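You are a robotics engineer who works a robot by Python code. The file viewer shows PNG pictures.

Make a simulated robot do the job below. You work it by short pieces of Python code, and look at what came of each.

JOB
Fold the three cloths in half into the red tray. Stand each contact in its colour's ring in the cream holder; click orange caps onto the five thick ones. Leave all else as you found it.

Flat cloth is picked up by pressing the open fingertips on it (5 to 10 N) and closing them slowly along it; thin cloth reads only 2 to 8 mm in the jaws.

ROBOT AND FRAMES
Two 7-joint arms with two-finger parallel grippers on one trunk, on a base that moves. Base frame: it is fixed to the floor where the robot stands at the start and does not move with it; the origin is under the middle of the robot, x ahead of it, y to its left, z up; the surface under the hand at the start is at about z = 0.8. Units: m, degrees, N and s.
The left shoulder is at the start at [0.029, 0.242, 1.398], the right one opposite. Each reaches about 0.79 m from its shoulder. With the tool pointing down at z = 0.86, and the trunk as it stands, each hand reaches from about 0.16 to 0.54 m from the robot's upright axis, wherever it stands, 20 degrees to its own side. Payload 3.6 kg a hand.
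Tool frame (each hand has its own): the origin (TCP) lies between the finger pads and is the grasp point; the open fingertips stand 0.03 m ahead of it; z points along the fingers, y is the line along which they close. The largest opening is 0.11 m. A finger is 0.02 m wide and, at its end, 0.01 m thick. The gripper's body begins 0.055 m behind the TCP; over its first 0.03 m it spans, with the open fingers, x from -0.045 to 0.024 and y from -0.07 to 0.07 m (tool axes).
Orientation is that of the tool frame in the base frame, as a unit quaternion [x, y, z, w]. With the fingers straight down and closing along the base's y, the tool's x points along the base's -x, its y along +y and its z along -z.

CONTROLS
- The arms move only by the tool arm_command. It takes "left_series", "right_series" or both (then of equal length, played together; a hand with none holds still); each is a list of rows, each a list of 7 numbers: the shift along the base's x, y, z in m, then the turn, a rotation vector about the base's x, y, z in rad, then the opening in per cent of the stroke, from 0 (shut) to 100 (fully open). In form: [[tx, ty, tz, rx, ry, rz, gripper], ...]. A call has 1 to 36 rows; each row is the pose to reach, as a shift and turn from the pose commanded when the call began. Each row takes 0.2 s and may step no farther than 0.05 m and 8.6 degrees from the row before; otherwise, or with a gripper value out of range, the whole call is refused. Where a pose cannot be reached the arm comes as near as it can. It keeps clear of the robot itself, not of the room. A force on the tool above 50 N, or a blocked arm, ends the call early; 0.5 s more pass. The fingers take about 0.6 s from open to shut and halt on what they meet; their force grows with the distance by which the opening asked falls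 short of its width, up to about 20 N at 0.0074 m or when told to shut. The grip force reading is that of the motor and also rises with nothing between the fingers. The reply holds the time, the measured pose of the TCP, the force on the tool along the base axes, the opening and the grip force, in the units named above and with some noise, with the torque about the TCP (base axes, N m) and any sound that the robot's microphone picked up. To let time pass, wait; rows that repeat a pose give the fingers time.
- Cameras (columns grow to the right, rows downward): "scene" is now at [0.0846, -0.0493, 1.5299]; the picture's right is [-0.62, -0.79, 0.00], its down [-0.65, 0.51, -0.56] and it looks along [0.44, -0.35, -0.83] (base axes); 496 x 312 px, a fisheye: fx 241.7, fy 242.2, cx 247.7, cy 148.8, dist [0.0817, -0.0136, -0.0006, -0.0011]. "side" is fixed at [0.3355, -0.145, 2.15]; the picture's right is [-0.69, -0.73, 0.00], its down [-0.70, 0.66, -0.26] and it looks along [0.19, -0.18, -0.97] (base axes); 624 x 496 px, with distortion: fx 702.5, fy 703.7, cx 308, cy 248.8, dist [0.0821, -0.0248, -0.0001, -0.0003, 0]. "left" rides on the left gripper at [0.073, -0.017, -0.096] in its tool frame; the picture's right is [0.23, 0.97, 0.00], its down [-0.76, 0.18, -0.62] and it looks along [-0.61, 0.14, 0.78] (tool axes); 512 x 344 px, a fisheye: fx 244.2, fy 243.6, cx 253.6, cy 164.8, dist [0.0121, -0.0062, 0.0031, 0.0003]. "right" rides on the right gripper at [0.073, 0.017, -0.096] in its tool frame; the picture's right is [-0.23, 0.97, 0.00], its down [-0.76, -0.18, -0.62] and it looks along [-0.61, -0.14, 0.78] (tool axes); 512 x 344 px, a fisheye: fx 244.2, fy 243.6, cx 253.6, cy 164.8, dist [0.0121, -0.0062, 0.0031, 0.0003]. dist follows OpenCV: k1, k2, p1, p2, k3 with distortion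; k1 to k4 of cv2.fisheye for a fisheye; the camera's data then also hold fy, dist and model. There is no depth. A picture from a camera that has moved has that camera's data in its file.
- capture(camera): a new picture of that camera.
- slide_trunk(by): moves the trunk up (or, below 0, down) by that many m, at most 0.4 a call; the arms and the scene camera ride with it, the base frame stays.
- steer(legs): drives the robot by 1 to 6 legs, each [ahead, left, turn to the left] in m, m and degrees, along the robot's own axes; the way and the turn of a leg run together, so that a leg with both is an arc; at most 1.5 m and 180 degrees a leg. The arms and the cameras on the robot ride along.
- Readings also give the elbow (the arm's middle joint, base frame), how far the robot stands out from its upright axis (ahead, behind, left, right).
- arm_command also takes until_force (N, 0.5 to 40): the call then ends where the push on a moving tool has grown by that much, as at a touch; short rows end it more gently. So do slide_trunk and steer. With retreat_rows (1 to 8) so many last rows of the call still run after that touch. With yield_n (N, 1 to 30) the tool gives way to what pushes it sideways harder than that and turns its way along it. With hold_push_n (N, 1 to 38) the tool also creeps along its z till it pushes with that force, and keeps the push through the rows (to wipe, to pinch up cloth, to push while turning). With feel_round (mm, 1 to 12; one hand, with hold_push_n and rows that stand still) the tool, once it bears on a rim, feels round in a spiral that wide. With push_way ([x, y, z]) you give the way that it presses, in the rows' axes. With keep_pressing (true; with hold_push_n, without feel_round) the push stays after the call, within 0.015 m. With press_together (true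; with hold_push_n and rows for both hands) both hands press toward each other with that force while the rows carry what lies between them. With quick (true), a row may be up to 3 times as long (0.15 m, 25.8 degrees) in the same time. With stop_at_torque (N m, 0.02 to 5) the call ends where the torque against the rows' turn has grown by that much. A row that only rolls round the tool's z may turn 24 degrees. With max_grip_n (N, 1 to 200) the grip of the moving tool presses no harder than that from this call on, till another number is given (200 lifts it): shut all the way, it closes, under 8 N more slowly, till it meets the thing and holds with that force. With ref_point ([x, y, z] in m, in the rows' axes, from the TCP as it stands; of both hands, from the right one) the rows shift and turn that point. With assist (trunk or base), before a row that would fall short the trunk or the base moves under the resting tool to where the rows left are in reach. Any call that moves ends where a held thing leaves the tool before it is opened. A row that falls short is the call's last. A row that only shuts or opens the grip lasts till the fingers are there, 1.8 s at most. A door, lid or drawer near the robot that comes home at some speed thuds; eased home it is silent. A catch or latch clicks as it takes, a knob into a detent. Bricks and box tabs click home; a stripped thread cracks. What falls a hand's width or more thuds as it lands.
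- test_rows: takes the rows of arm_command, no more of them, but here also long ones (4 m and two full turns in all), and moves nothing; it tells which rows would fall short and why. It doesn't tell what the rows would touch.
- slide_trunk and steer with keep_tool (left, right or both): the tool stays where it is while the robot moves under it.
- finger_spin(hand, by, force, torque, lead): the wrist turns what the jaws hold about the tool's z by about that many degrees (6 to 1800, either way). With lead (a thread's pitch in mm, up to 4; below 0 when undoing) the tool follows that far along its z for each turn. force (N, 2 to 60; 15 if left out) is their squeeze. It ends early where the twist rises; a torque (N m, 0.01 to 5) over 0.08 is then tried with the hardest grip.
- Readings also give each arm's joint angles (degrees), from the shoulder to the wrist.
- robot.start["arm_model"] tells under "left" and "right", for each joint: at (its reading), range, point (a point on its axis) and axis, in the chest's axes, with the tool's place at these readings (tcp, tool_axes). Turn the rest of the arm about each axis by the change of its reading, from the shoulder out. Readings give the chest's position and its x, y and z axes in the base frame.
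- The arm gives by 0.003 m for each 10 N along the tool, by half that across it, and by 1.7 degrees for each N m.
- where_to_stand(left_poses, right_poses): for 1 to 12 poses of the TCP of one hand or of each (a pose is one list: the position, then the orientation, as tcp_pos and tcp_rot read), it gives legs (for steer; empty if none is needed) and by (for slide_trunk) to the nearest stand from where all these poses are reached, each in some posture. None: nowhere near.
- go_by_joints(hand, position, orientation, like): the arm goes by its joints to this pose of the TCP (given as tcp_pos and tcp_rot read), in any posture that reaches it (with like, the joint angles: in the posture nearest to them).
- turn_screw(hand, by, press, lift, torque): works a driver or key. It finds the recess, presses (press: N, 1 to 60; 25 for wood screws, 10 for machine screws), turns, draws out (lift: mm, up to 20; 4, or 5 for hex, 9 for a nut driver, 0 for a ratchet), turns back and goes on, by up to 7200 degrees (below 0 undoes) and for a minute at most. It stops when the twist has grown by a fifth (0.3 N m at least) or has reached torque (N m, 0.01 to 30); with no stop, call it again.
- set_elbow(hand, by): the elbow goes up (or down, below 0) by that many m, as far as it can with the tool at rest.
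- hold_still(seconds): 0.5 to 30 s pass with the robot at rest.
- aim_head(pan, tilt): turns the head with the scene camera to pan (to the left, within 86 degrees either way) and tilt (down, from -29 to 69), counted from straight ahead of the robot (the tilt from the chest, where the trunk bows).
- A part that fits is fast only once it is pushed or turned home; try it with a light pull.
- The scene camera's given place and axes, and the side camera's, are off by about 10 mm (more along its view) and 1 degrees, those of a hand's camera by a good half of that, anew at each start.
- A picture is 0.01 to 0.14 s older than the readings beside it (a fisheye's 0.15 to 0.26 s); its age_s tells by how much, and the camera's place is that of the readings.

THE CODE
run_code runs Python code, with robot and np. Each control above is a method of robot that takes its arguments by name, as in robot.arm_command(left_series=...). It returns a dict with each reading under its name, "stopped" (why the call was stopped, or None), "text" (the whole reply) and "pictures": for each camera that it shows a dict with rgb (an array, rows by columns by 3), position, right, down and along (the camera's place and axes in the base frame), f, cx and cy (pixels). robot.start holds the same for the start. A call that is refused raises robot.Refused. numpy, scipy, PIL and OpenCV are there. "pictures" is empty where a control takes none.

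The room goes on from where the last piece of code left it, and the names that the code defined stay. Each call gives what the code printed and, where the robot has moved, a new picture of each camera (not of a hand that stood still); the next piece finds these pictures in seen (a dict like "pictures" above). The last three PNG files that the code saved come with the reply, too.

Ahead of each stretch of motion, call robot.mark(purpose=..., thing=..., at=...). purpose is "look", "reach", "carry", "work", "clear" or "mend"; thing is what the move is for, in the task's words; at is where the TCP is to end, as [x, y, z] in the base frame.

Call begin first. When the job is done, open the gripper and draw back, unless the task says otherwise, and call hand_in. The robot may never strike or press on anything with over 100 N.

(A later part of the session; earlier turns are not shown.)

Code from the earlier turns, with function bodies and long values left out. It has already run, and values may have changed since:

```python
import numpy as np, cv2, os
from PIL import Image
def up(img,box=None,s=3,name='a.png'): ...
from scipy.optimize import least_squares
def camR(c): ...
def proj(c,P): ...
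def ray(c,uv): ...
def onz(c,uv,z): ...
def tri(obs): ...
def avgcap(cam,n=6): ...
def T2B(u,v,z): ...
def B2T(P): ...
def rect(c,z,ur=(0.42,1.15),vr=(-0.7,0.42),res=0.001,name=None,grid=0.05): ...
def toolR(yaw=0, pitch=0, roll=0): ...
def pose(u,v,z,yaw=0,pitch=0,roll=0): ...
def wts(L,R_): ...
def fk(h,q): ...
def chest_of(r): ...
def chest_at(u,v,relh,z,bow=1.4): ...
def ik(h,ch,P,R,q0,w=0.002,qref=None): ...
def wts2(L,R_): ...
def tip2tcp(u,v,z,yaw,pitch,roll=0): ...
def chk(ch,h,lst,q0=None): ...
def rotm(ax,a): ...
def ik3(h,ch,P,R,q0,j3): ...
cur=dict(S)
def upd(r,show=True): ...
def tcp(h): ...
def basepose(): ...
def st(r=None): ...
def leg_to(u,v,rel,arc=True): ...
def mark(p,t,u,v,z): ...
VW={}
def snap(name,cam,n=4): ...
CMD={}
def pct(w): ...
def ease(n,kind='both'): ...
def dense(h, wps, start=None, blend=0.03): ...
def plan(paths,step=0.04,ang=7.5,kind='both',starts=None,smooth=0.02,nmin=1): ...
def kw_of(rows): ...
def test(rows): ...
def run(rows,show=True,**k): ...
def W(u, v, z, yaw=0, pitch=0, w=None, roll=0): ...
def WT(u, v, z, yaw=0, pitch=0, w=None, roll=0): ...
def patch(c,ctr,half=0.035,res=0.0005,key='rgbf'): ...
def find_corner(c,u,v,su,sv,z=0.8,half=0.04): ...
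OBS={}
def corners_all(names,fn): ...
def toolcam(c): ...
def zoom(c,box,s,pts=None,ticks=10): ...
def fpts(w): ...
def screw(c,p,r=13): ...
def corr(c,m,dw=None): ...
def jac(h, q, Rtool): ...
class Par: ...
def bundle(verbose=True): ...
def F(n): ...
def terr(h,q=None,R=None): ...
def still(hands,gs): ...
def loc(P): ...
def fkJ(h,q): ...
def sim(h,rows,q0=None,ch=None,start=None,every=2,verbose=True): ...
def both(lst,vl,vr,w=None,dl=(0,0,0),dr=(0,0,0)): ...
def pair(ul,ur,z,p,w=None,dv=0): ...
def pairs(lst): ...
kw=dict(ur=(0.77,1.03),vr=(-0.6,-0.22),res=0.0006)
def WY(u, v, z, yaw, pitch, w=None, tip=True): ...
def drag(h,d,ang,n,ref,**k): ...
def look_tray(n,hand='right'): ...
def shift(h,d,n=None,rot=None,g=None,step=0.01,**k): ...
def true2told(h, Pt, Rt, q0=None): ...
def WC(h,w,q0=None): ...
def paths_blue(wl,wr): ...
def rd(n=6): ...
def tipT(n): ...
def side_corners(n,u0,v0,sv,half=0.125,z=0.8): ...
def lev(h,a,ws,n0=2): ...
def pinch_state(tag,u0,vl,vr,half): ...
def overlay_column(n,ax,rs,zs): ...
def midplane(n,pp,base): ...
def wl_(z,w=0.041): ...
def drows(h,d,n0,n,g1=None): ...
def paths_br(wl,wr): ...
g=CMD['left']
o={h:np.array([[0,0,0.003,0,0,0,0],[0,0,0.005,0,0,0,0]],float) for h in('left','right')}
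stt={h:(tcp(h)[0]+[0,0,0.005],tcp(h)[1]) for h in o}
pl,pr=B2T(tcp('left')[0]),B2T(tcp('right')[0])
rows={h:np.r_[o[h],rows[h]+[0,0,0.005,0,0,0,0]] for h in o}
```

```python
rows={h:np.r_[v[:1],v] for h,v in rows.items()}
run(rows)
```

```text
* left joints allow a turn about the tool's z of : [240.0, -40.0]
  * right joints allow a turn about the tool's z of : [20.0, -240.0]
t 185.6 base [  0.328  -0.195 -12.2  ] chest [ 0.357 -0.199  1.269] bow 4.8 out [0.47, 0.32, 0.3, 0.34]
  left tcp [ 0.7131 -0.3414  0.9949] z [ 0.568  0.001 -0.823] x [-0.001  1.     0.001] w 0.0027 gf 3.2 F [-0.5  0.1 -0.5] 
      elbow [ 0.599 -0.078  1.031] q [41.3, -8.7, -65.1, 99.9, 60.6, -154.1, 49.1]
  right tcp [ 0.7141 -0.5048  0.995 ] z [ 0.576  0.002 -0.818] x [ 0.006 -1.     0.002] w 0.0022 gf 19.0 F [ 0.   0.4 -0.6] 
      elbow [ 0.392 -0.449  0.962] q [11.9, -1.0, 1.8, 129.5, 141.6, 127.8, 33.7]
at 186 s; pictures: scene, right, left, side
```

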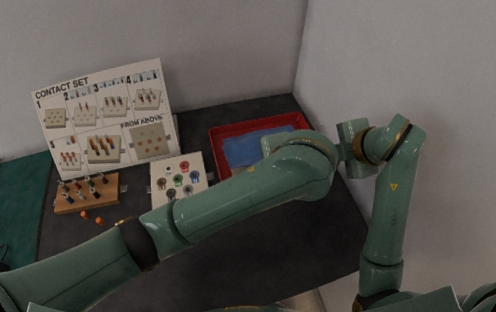

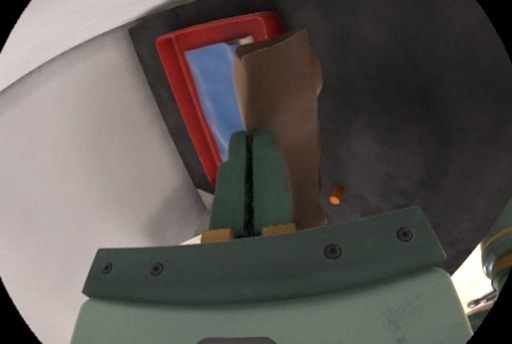

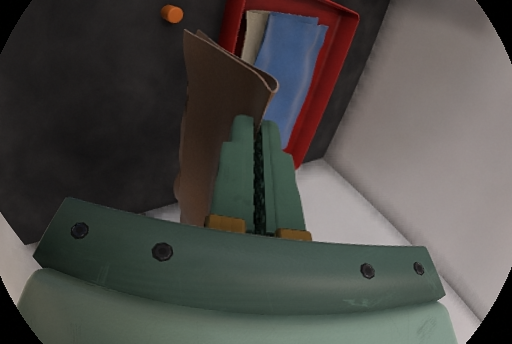

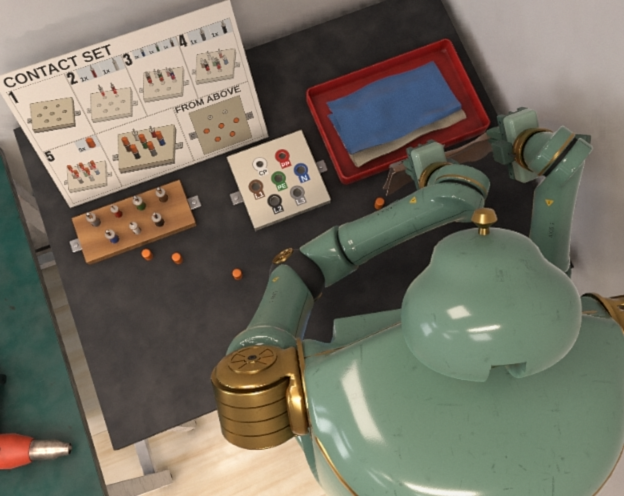

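```python
VL,VR=-0.3145,-0.478
mark('carry','brown cloth',0.84,-0.3145,0.85)
rows=plan(pairs([(0.86,0.86,0.978,42,None,-0.008),(0.96,0.96,0.978,47),(1.02,1.025,0.974,48)]),step=0.028,ang=5)
q,el=sim('right',rows['right'],every=4)
if test(rows): run(rows)
```

```text
right 0 [ 0.727 -0.503  0.996] [ 14.  -2.   2. 127. 142. 126.  34.] elbow [ 0.402 -0.444  0.964] err 0.0
   right 4 [ 0.816 -0.49   1.001] [ 24. -10.   3. 110. 144. 109.  39.] elbow [ 0.462 -0.414  0.987] err 0.0
   right 8 [ 0.928 -0.479  1.001] [ 39. -15.   8.  84. 151.  84.  48.] elbow [ 0.53  -0.402  1.033] err 0.0
   right 12 [ 1.005 -0.479  0.996] [ 54. -14.  13.  55. 157.  66.  53.] elbow [ 0.582 -0.422  1.09 ] err 0.0
test 13 rows: every row is in reach
  * left joints allow a turn about the tool's z of : [190.0, -190.0]
  * right joints allow a turn about the tool's z of : [130.0, -230.0]
t 188.9 base [  0.328  -0.195 -12.2  ] chest [ 0.357 -0.199  1.27 ] bow 4.8 out [0.75, 0.32, 0.3, 0.31]
  left tcp [ 0.9984 -0.3147  0.9938] z [ 0.744  0.018 -0.668] x [-0.025  1.    -0.001] w 0.0027 gf 3.5 F [-0.3 -0.1 -0.7] 
      elbow [ 0.697 -0.079  1.157] q [72.4, -4.6, -76.2, 46.5, 39.8, -79.1, 7.2]
  right tcp [ 1.0045 -0.4787  0.9962] z [ 0.743  0.019 -0.669] x [ 0.026 -1.     0.   ] w 0.0022 gf 19.7 F [-0.   1.1 -0.4] 
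      elbow [ 0.582 -0.421  1.09 ] q [53.6, -14.4, 12.9, 55.5, 156.5, 65.8, 53.4]
at 189 s; pictures: scene, right, left, side
```

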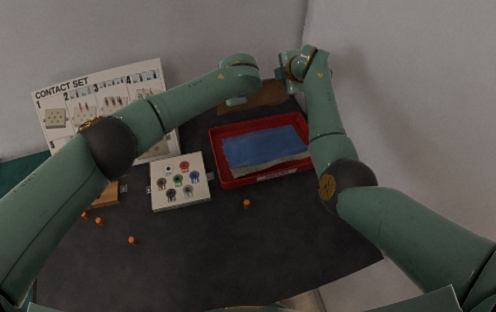

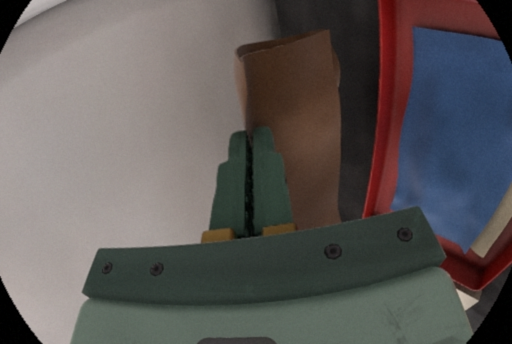

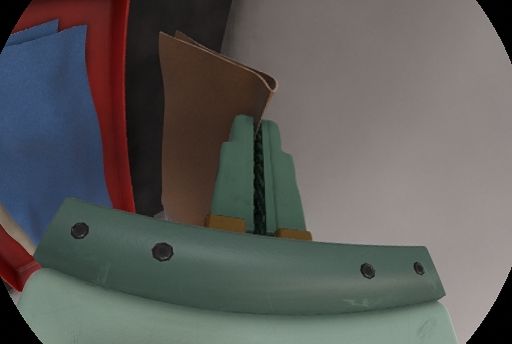

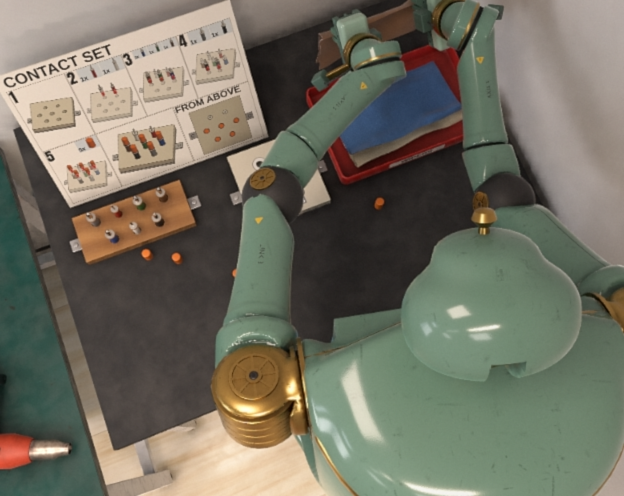

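```python
run(plan(pairs([(1.02,1.025,0.92,48),(0.96,0.961,0.90,45),(0.892,0.892,0.868,40),(0.852,0.852,0.833,36)]),step=0.015,ang=4,smooth=0.012))
```

```text
* left joints allow a turn about the tool's z of : [220.0, -140.0]
  * right joints allow a turn about the tool's z of : [0.0, -240.0]
t 195.1 base [  0.328  -0.195 -12.2  ] chest [ 0.357 -0.199  1.27 ] bow 4.8 out [0.58, 0.32, 0.3, 0.3]
  left tcp [ 0.8338 -0.3141  0.8576] z [ 0.591 -0.001 -0.807] x [-0.004  1.    -0.004] w 0.0027 gf 3.2 F [ 0.  -0.1  0. ] 
      elbow [ 0.651 -0.038  1.062] q [52.5, 1.1, -79.5, 70.8, 39.4, -94.7, 24.4]
  right tcp [ 0.8367 -0.4779  0.8599] z [ 0.588 -0.003 -0.809] x [-0.002 -1.     0.002] w 0.0022 gf 19.0 F [ 0.3  0.4 -0.4] 
      elbow [ 0.444 -0.416  0.979] q [20.4, -8.9, 1.5, 87.2, 156.4, 79.8, 53.4]
at 195 s; pictures: scene, right, left, side
```

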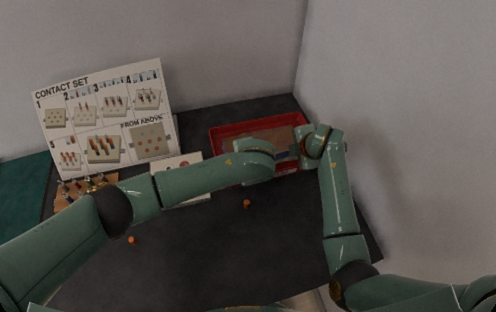

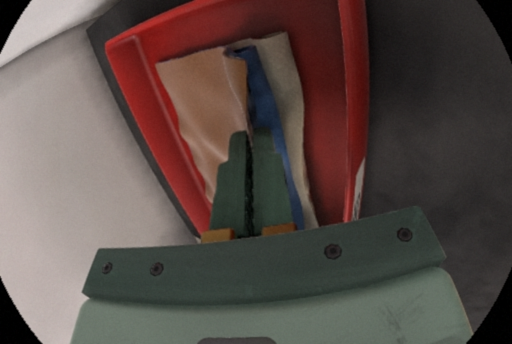

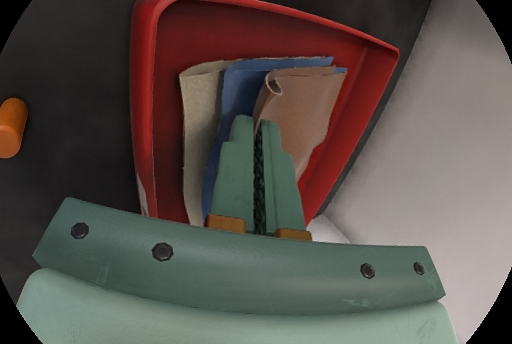

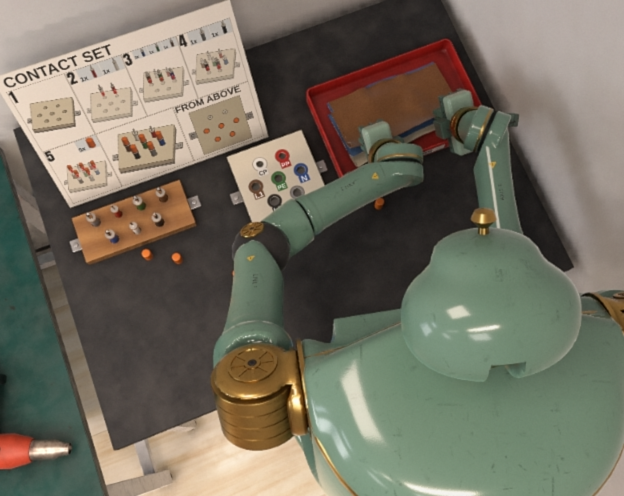

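```python
run(plan(pairs([(0.847,0.847,0.829,38)]),step=0.004),show=False)
mark('clear','brown cloth',0.80,-0.3145,0.93)
o=still(('left','right'),[pct(0.018)]*2)
CMD['left']=CMD['right']=pct(0.018)
rows=plan(pairs([(0.837,0.837,0.847,37,0.02),(0.812,0.812,0.905,30,0.035)]),step=0.018,ang=4)
rows={h:np.r_[o[h],rows[h]] for h in rows}
if test(rows): run(rows)
snap('l43','left');snap('r43','right');snap('s43','side')
a=rect(F('s43'),0.816,**kw);b=rect(F('l43'),0.816,**kw);c=rect(F('r43'),0.816,**kw)
Image.fromarray(np.vstack([np.hstack([a,a*0]),np.hstack([b,c])])).save('a.png')
Image.fromarray(np.hstack([zoom(VW['l43'],(200,10,350,240),4),zoom(VW['r43'],(160,10,310,240),4)])).save('b.png')
```

```text
test 8 rows: every row is in reach
  * left joints allow a turn about the tool's z of : [220.0, -110.0]
  * right joints allow a turn about the tool's z of : [20.0, -240.0]
t 198.8 base [  0.328  -0.195 -12.2  ] chest [ 0.357 -0.199  1.269] bow 4.8 out [0.56, 0.32, 0.3, 0.3]
  left tcp [ 0.7972 -0.3145  0.931 ] z [ 0.501  0.002 -0.865] x [0.005 1.    0.006] w 0.0355 gf 0.0 F [ 0.2  0.3 -0.9] 
      elbow [ 0.653 -0.032  1.061] q [51.7, 2.1, -70.0, 87.0, 55.4, -119.4, 29.9]
  right tcp [ 0.7987 -0.4791  0.9322] z [ 0.498 -0.002 -0.867] x [-0.002 -1.     0.   ] w 0.0354 gf 0.0 F [ 0.1  0.5 -0.5] 
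      elbow [ 0.442 -0.45   0.977] q [21.3, -2.0, -5.7, 103.8, 147.0, 110.4, 49.0]
at 199 s; pictures: scene, right, left, side, a.png, b.png
```

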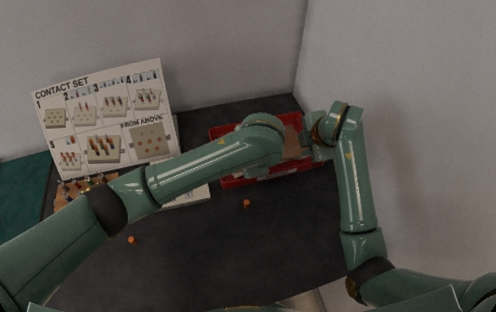

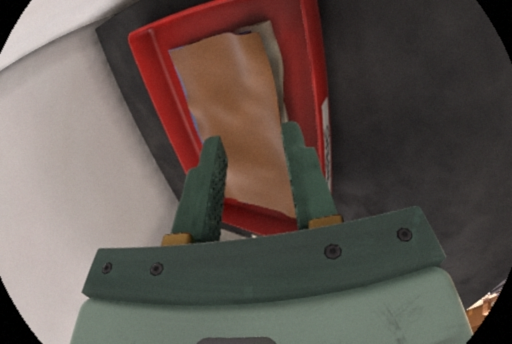

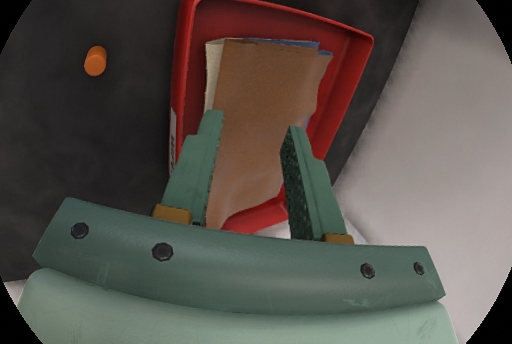

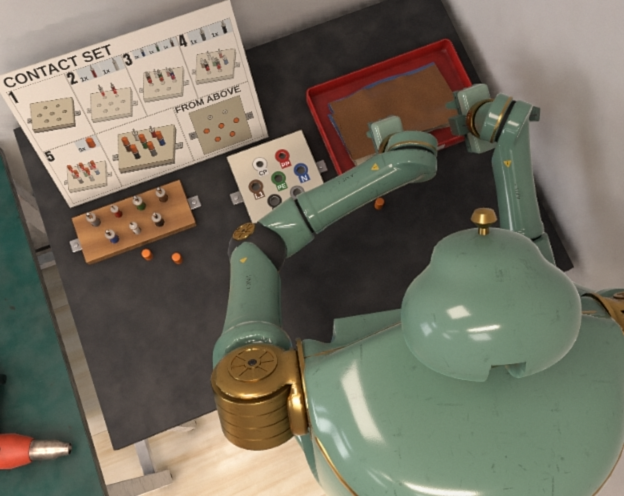

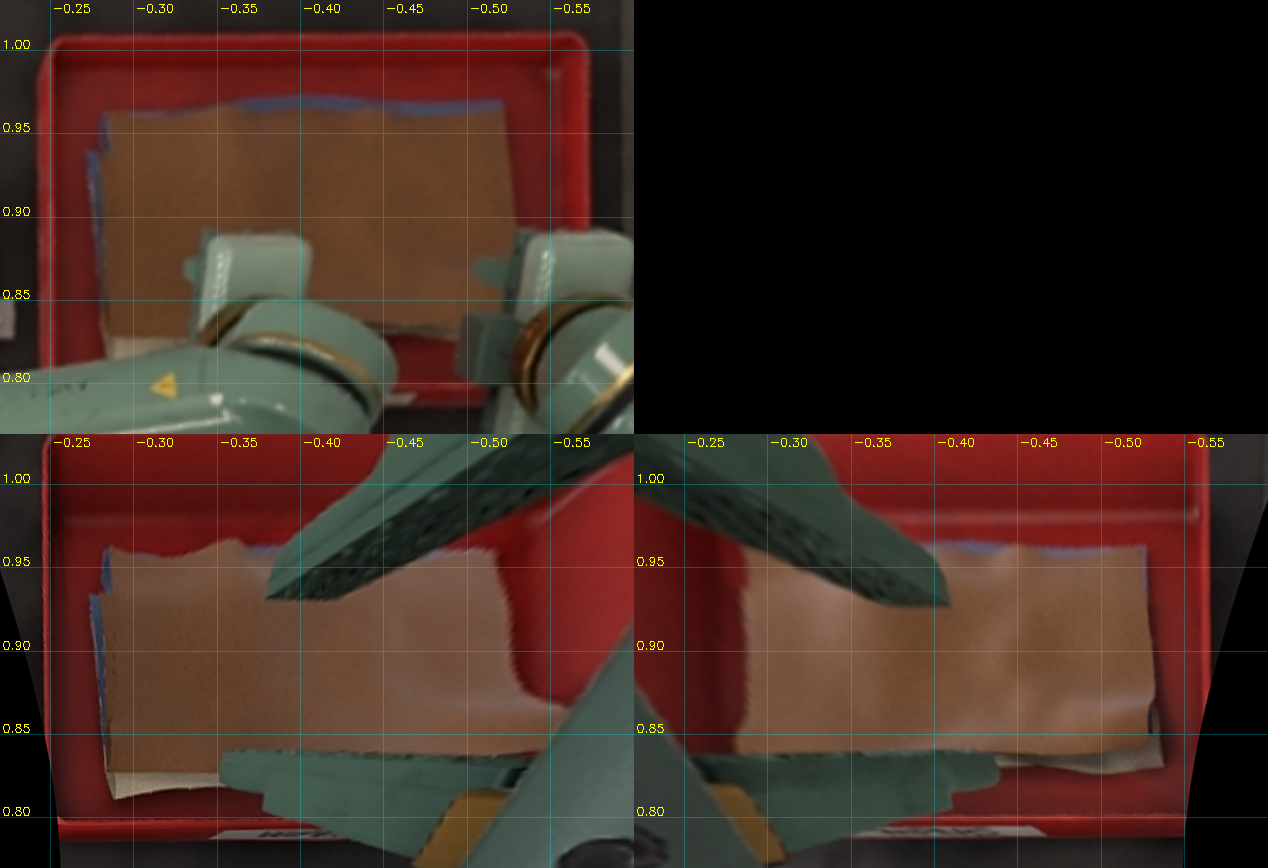

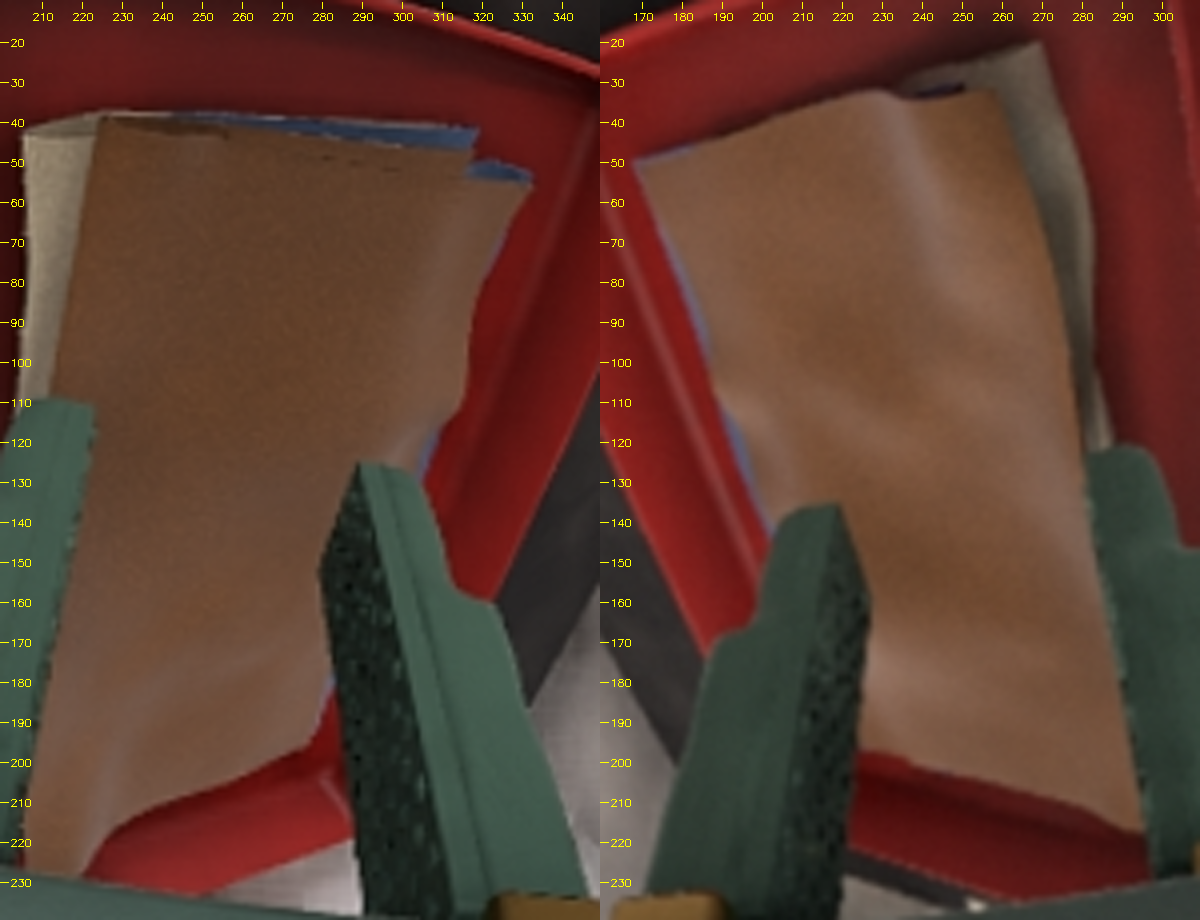

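```python
Image.fromarray(np.hstack([zoom(VW['l3'],(370,130,512,270),5),zoom(VW['l2'],(335,90,455,230),5)])).save('a.png')
Image.fromarray(np.hstack([zoom(VW['r3'],(10,150,150,290),5),zoom(VW['r2'],(60,95,180,235),5)])).save('b.png')
Image.fromarray(np.hstack([zoom(VW['l5'],(160,0,300,120),5),zoom(VW['s1'],(70,170,200,290),5)])).save('c.png')
```

```text
at 199 s; pictures: a.png, b.png, c.png
```

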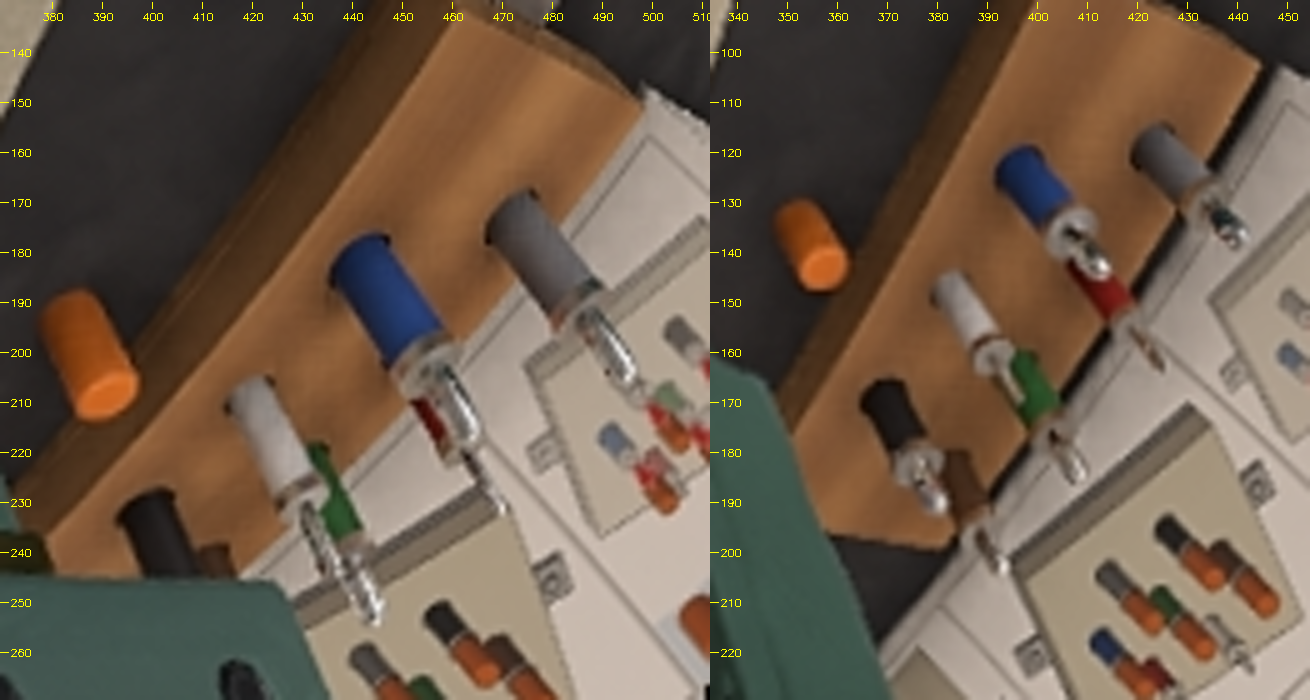

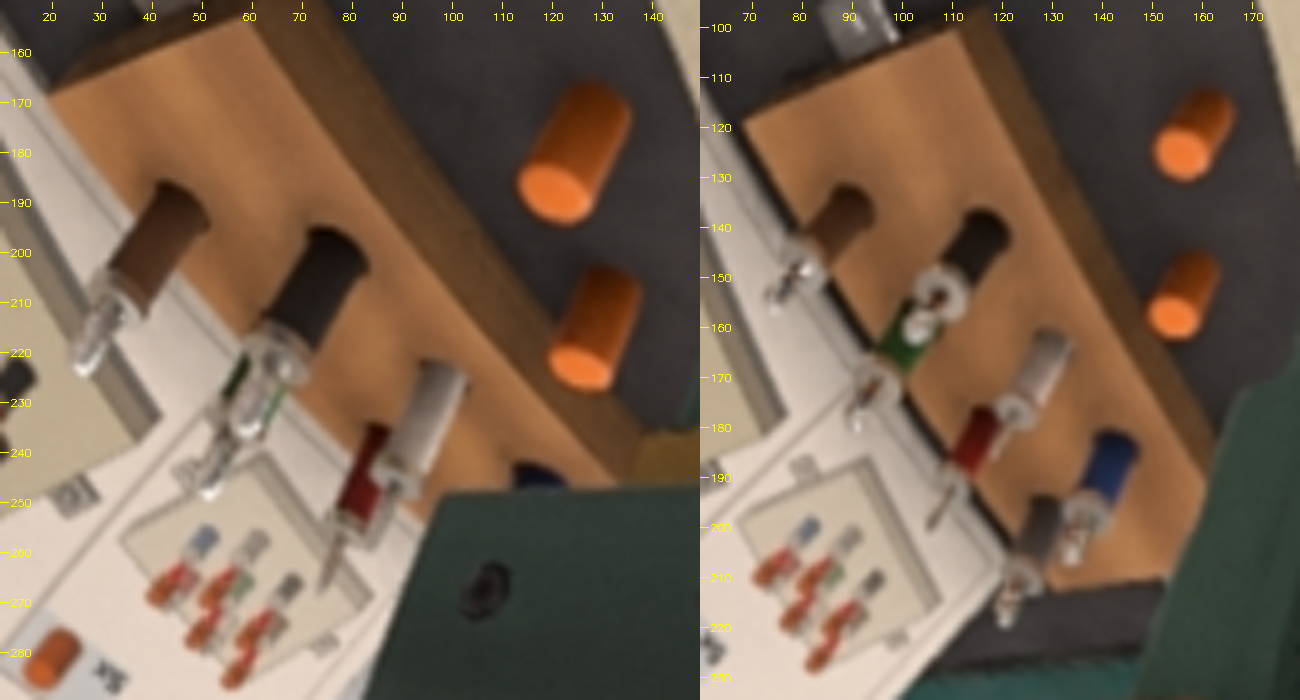

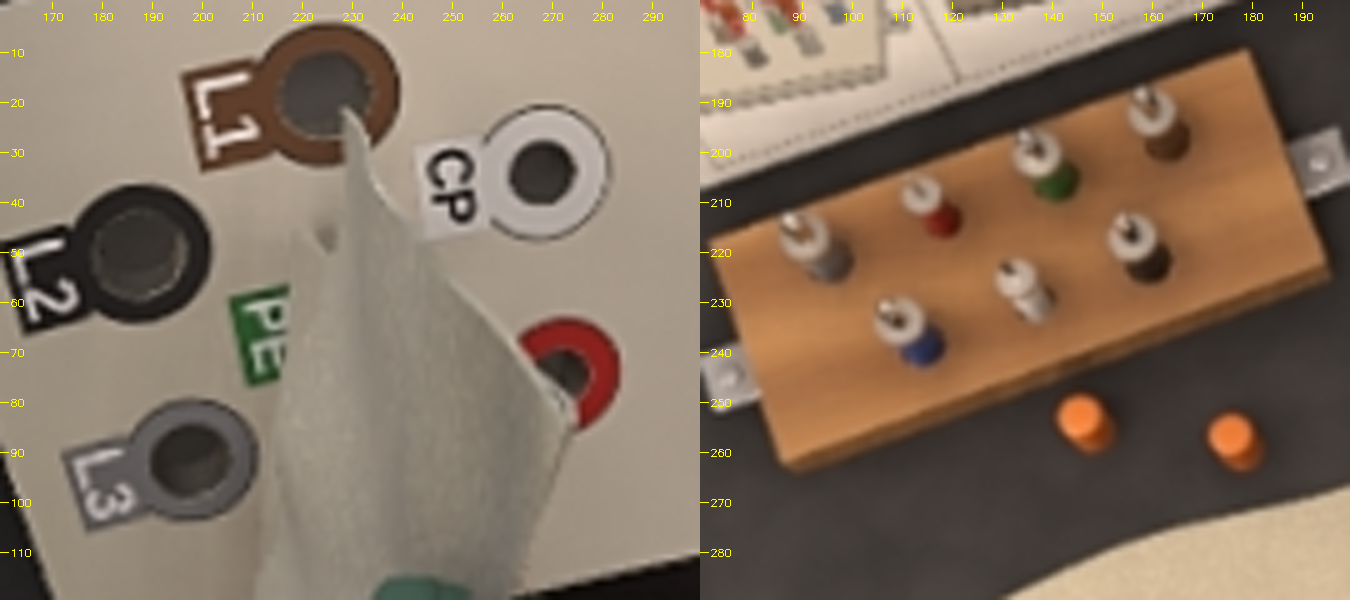

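```python
from scipy.ndimage import map_coordinates, gaussian_filter
for nm,o in [('L2',[(F('l5'),(187.5,50)),(F('r5'),(320,191))]),('L3',[(F('l5'),(197.8,91.5)),(F('r5'),(308,167.5))])]:
    P,e=tri(o);print(nm,B2T(P),e)
def fit_circle(c,ctr,r0,dr=0.003,skip=(140,220),res=0.00025,iters=3,minsc=0):
    half=r0+dr+0.006
    im,valid,back=patch(c,ctr,half,res);n=im.shape[0];g=gaussian_filter(im,(1.0,1.0,0))
    cx=cy=(n-1)/2;R=r0/res
    ang=np.array([a for a in np.arange(0,360,6) if not(skip and skip[0]<a<skip[1])]);a=np.radians(ang)
    for it in range(iters):
        w=dr/res/(1+it*0.8);rr=np.linspace(R-w,R+w,41)
        X=cx-np.sin(a)[:,None]*rr;Y=cy-np.cos(a)[:,None]*rr
        prof=np.stack([map_coordinates(g[...,k],[Y,X],order=1) for k in range(3)],-1)
        d=np.linalg.norm(np.gradient(prof,axis=1),axis=2);k=d.argmax(1)
        wt=np.clip(d-0.6*d.max(1,keepdims=True),0,None)*(abs(np.arange(41)-k[:,None])<10);re=(wt*rr).sum(1)/wt.sum(1).clip(1e-9)
        px=cx-np.sin(a)*re;py=cy-np.cos(a)*re
        s=least_squares(lambda p:np.hypot(px-p[0],py-p[1])-p[2],[cx,cy,R],loss='cauchy',f_scale=0.8);cx,cy,R=s.x
    q=np.median(abs(s.fun))*res;frac=np.mean(abs(s.fun)*res<0.0004)
    vis=np.clip(im,0,255).astype(np.uint8).copy();cv2.circle(vis,(int(round(cx*16)),int(round(cy*16))),int(R*16),(255,0,255),1,cv2.LINE_AA,4)
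    return back(cx,cy),R*res,frac if valid.mean()>0.9 else 0,vis
RING={'white':(0.888,-0.110),'red':(0.888,-0.158),'brown':(0.846,-0.086),'green':(0.846,-0.134),'blue':(0.846,-0.182),'black':(0.804,-0.110),'grey':(0.804,-0.158)}
rect(F('s1'),0.82,ur=(0.74,0.96),vr=(-0.25,0.32),res=0.0005,name='a.png',grid=0.02)
rect(F('l24'),0.82,ur=(0.74,0.96),vr=(-0.25,0.0),res=0.0005,name='b.png',grid=0.02);
```

```text
L2 [ 0.8031 -0.1067  0.8224] [array([0.3, 0. ]), array([ 0.2, -0. ])]
L3 [ 0.8026 -0.1547  0.8228] [array([-0.6, -0.1]), array([-0.5,  0. ])]
at 199 s; pictures: a.png, b.png
```

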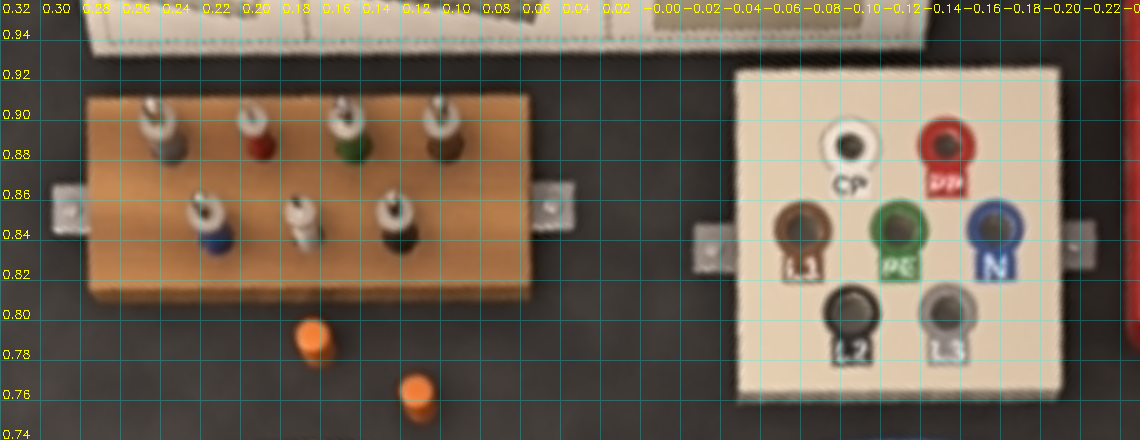

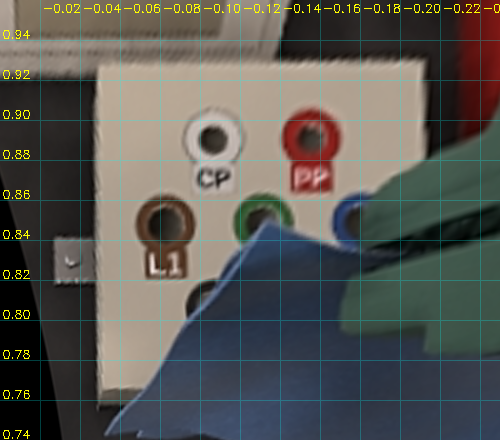

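```python
RING={'white':(0.8875,-0.105),'red':(0.8875,-0.153),'brown':(0.8455,-0.081),'green':(0.8455,-0.1295),'blue':(0.8455,-0.1775),'black':(0.8035,-0.1055),'grey':(0.8035,-0.1535)}
ZH=0.822
def rings_all(names,fn,thr=0.6):
    rowsim=[]
    for nm in names:
        ims=[]
        for k,(u,v) in RING.items():
            P,r_,fr,vis=fit_circle(F(nm),(u,v,ZH),0.0142,0.0035)
            ok=fr>thr and abs(r_-0.0142)<0.0007
            if ok: OBS[(nm,'ring'+k)]=proj(F(nm),P)[0]
            else: OBS.pop((nm,'ring'+k),None)
            vis=cv2.resize(vis,(120,120));cv2.putText(vis,'%s %.2f %.1f'%(nm,fr,r_*1000),(2,10),0,0.38,(255,255,0) if ok else (255,0,0),1);ims.append(vis)
        rowsim.append(np.hstack(ims))
    Image.fromarray(np.vstack(rowsim)).save(fn)
rings_all(['s1','l5','l10','l18','l24','l36','r1','r2','r5','r24','h17'],'a.png')
print('pin tips')
for nm,o in [('blue',[('l3',(463.5,216)),('l2',(412.5,143.5)),('r2',(133.5,206))]),('grey',[('l3',(495,205)),('l2',(440,138)),('r2',(120,218.5))]),('black',[('l2',(380,191)),('r2',(103,161.5)),('r3',(59,234))]),('brown',[('l2',(393,203)),('r2',(74.5,155)),('r3',(26,223))]),('green',[('l2',(408,185)),('r2',(91,179.5)),('r3',(51,248))]),('red',[('l2',(425,163)),('r2',(105.5,200)),('l3',(471,232)),('r3',(74,267))])]:
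    P,e=tri([(F(n),p) for n,p in o]);print(nm,B2T(P),e)
print('collar tops')
for nm,o in [('blue',[('l3',(455.5,203.5)),('l2',(407,136)),('r2',(136.5,198.5))]),('black',[('l2',(376,183)),('r2',(107.5,154)),('r3',(65,222.5))]),('white',[('l3',(430.5,231)),('l2',(391.5,161)),('r2',(122.5,177.5))])]:
    P,e=tri([(F(n),p) for n,p in o]);print(nm,B2T(P),e)
print('rack corners')
for nm,o in [('FR',[('r3',(20,169)),('r2',(68.5,119)),('s1',(179.3,179.5))]),('NR',[('r3',(59,154)),('r2',(111,101.5)),('s1',(195.5,223))]),('FL',[('l3',(498,151)),('l2',(444.5,103)),('s1',(71.5,217.5))])]:
    P,e=tri([(F(n),p) for n,p in o]);print(nm,B2T(P),e)
print('cap tops')
for nm,o in [('c1',[('l3',(391,208.5)),('l2',(357.5,143.5)),('r2',(154.5,158)),('r3',(126.5,223.5)),('s1',(145.5,252.7))]),('c2',[('r2',(155.7,125.7)),('r3',(121,188)),('s1',(175.7,256.6))])]:
    P,e=tri([(F(n),p) for n,p in o]);print(nm,B2T(P),e)
print('card',[B2T(tri([(F('s1'),a),(F('sc1'),b)])[0]) for a,b in(((229.5,0.5),(211,18)),((268,137),(221.5,83)),((71,207.5),(131,104)))])
```

```text
pin tips
blue [0.8407 0.2124 0.8727] [array([-0.1,  0.1]), array([ 0.1, -0.1]), array([ 0., -0.])]
grey [0.8843 0.2354 0.874 ] [array([-0.6,  0.1]), array([0.8, 0.3]), array([ 0.4, -0.2])]
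black [0.8407 0.1208 0.8727] [array([-0. , -0.2]), array([-0.1, -0.3]), array([-0.1,  0.5])]
brown [0.8863 0.0988 0.8724] [array([0.1, 0.4]), array([-0.1,  0.2]), array([ 0.6, -0.5])]
green [0.8838 0.1442 0.8746] [array([-0.1, -0.1]), array([-0.4, -0.3]), array([0.4, 0.4])]
red [0.8866 0.1901 0.8736] [array([ 0.2, -0.3]), array([-0.4,  0.1]), array([-1.4, -0.8]), array([-0.3,  1.1])]
collar tops
blue [0.8411 0.2126 0.855 ] [array([0.4, 0. ]), array([0.1, 0.2]), array([ 0.2, -0.3])]
black [0.8409 0.1205 0.8556] [array([0.3, 0.3]), array([ 0.2, -0.1]), array([ 0.1, -0.2])]
white [0.8412 0.1665 0.8555] [array([ 0.1, -0.3]), array([-0.1,  0.2]), array([0. , 0.1])]
rack corners
FR [0.912  0.057  0.8196] [array([-0.6, -0.2]), array([ 0. , -0.6]), array([-0.7,  0.3])]
NR [0.8131 0.0556 0.8252] [array([-0.4,  0.4]), array([-0.1, -1.1]), array([-0.6,  0.3])]
FL [0.9116 0.2759 0.8195] [array([-0.3,  0.4]), array([ 0.3, -0.3]), array([0.1, 0. ])]
cap tops
c1 [0.7907 0.1639 0.8247] [array([-0.3,  0.2]), array([-0.2, -0.2]), array([-0.2,  0. ]), array([-0.6, -0.1]), array([-0.3,  0.3])]
c2 [0.7631 0.112  0.8244] [array([ 0.3, -0.5]), array([-0.4,  0.3]), array([-0.2,  0. ])]
card [array([ 1.0955, -0.1439,  1.0558]), array([ 0.9362, -0.1416,  0.8158]), array([0.9358, 0.2732, 0.81  ])]
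at 199 s; pictures: a.png
```

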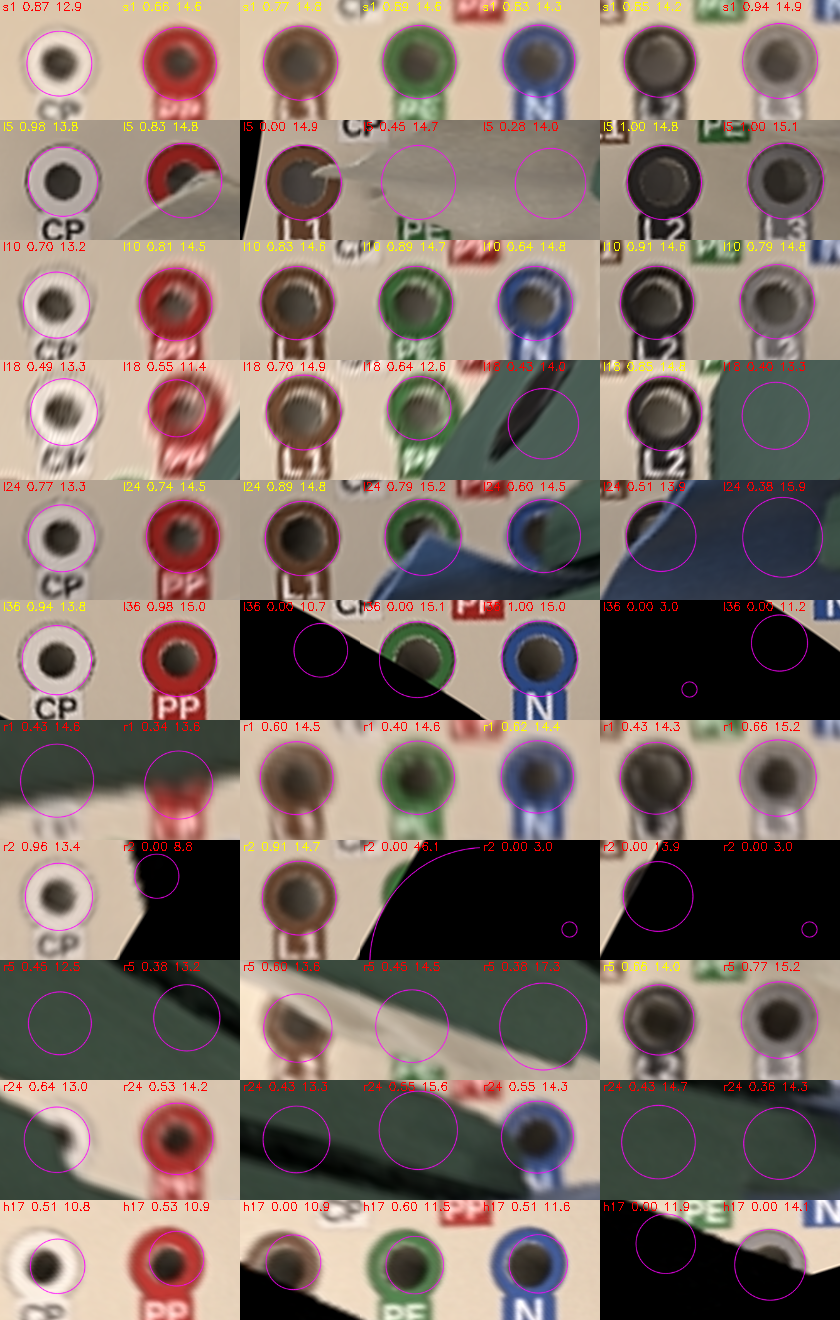

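```python
RACK={'blue':(0.841,0.2125),'white':(0.841,0.1665),'black':(0.841,0.1205),'grey':(0.885,0.2355),'red':(0.885,0.1897),'green':(0.885,0.1437),'brown':(0.885,0.098)}
wl=WT(0.885,0.1897,0.89,0,0,0.027)
def pth(wl): return {'left':[WT(0.82,-0.15,0.915,-60,20,0.033),WT(0.87,0.12,0.91,-10,3,0.028),wl],'right':[WT(0.78,-0.472,0.925,86,31),WT(0.73,-0.46,0.95,78,33),WT(0.72,-0.458,0.955,75,33)]}
rows=plan(pth(wl),step=0.04)
ql,_=sim('left',rows['left'],every=4);sim('right',rows['right'],every=6)
rows=plan(pth(WC('left',wl,ql)),step=0.04)
if test(rows):
    mark('reach','red contact',0.885,0.1897,0.864)
    run(rows);snap('l44','left',6)
    Image.fromarray(zoom(VW['l44'],(120,0,400,220),4)).save('a.png')
```

```text
left 0 [ 0.799 -0.296  0.932] [  50.    5.  -68.   90.   57. -121.   33.] elbow [ 0.652 -0.016  1.056] err 0.0
   left 4 [ 0.808 -0.179  0.941] [  42.   21.  -54.  107.   69. -129.   48.] elbow [0.637 0.08  1.04 ] err 0.0
   left 8 [ 0.838 -0.021  0.942] [  36.   40.  -36.  108.   84. -125.   59.] elbow [0.611 0.184 1.064] err 0.0
   left 12 [0.869 0.123 0.938] [  33.   51.  -24.   91.   95. -119.   59.] elbow [0.595 0.236 1.098] err 0.0
   left 15 [0.885 0.19  0.92 ] [  35.   51.  -21.   76.   93. -116.   53.] elbow [0.599 0.237 1.103] err 0.0
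   right 0 [ 0.795 -0.478  0.934] [ 21.  -2.  -6. 105. 147. 111.  49.] elbow [ 0.439 -0.45   0.976] err 0.0
   right 6 [ 0.755 -0.47   0.955] [ 15.  -1.  -7. 117. 143. 118.  51.] elbow [ 0.411 -0.448  0.966] err 0.0
   right 12 [ 0.713 -0.46   0.975] [ 10.  -1.  -8. 128. 138. 125.  55.] elbow [ 0.381 -0.441  0.959] err 0.0
   right 15 [ 0.704 -0.458  0.98 ] [  8.  -1.  -8. 131. 137. 127.  56.] elbow [ 0.375 -0.439  0.958] err 0.0
test 16 rows: every row is in reach
  * left joints allow a turn about the tool's z of : [220.0, -120.0]
  * right joints allow a turn about the tool's z of : [10.0, -270.0]
t 202.7 base [  0.328  -0.195 -12.2  ] chest [ 0.357 -0.199  1.269] bow 4.8 out [0.52, 0.32, 0.56, 0.3]
  left tcp [0.884  0.1915 0.9192] z [-0.006  0.009 -1.   ] x [-1.     0.002  0.006] w 0.0266 gf 0.0 F [-0.2  0.  -0.1] 
      elbow [0.599 0.242 1.11 ] q [35.7, 52.4, -24.5, 76.0, 93.9, -114.5, 52.8]
  right tcp [ 0.7041 -0.4572  0.9809] z [ 0.543  0.003 -0.84 ] x [-0.216 -0.966 -0.143] w 0.0354 gf 0.1 F [ 0.1  0.6 -0.3] 
      elbow [ 0.376 -0.444  0.959] q [8.8, -0.2, -8.4, 130.7, 137.1, 127.3, 57.3]
at 203 s; pictures: scene, right, left, side, a.png
```

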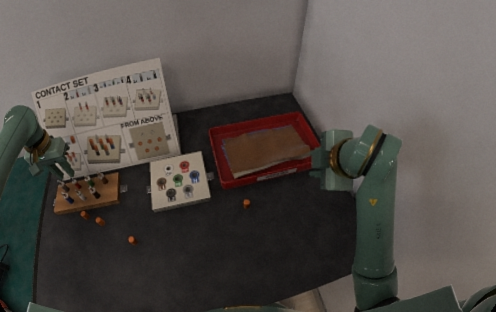

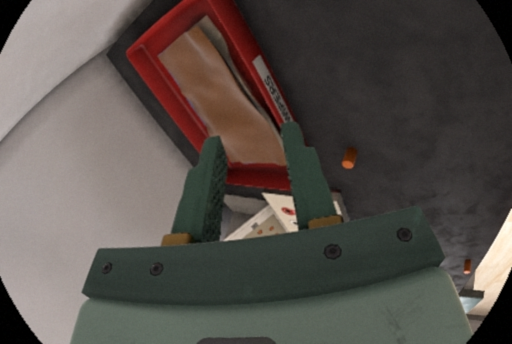

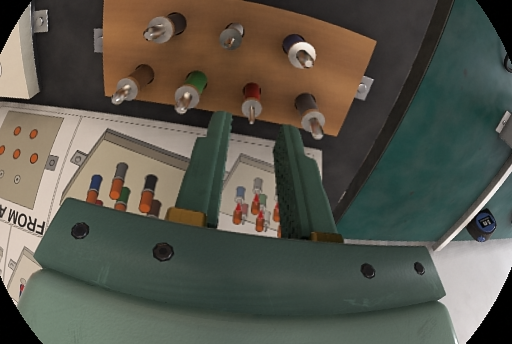

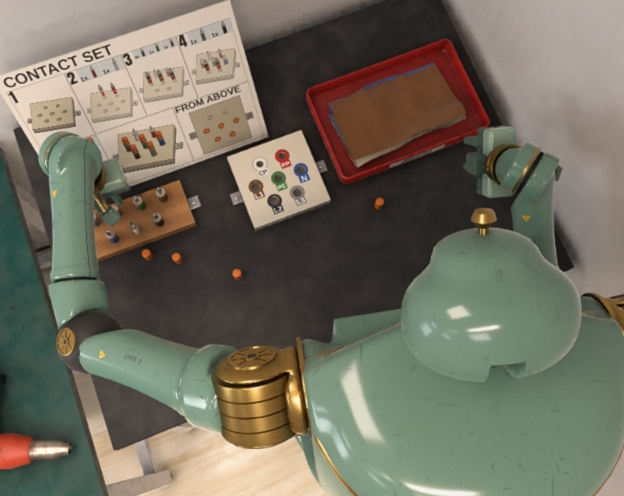

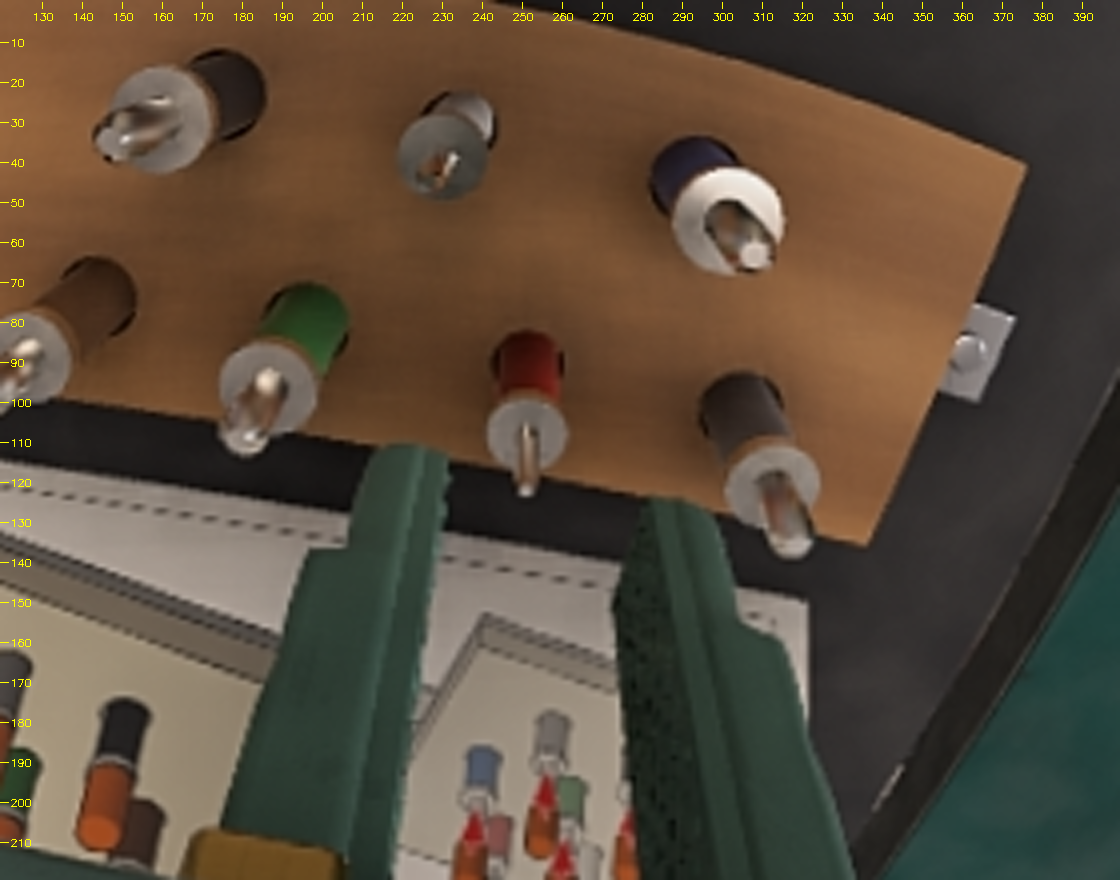

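```python
import inspect
c=F('l44')
pts=[]
for k,(u,v) in RACK.items():
    for z in (0.8555,0.875):
        pts.append(proj(c,T2B(u,v,z)[None])[0])
    print(k,np.round(pts[-2],1),np.round(pts[-1],1))
Image.fromarray(zoom(c,(120,0,380,200),4,pts)).save('a.png')
Image.fromarray(cv2.resize(c['rgb'],None,fx=2,fy=2,interpolation=cv2.INTER_CUBIC)).save('b.png')
print(tipT('l44'))
```

```text
blue [303.9  54.9] [310.4  62.8]
white [231.9  37.8] [229.   43.4]
black [160.   27.6] [148.3  32.4]
grey [314.6 120.9] [320.7 135. ]
red [252.9 107. ] [252.9 120.3]
green [187.2  94.9] [180.  107.1]
brown [126.8  86.3] [114.4  97.5]
[0.8851 0.1898 0.8895]
at 203 s; pictures: a.png, b.png
```

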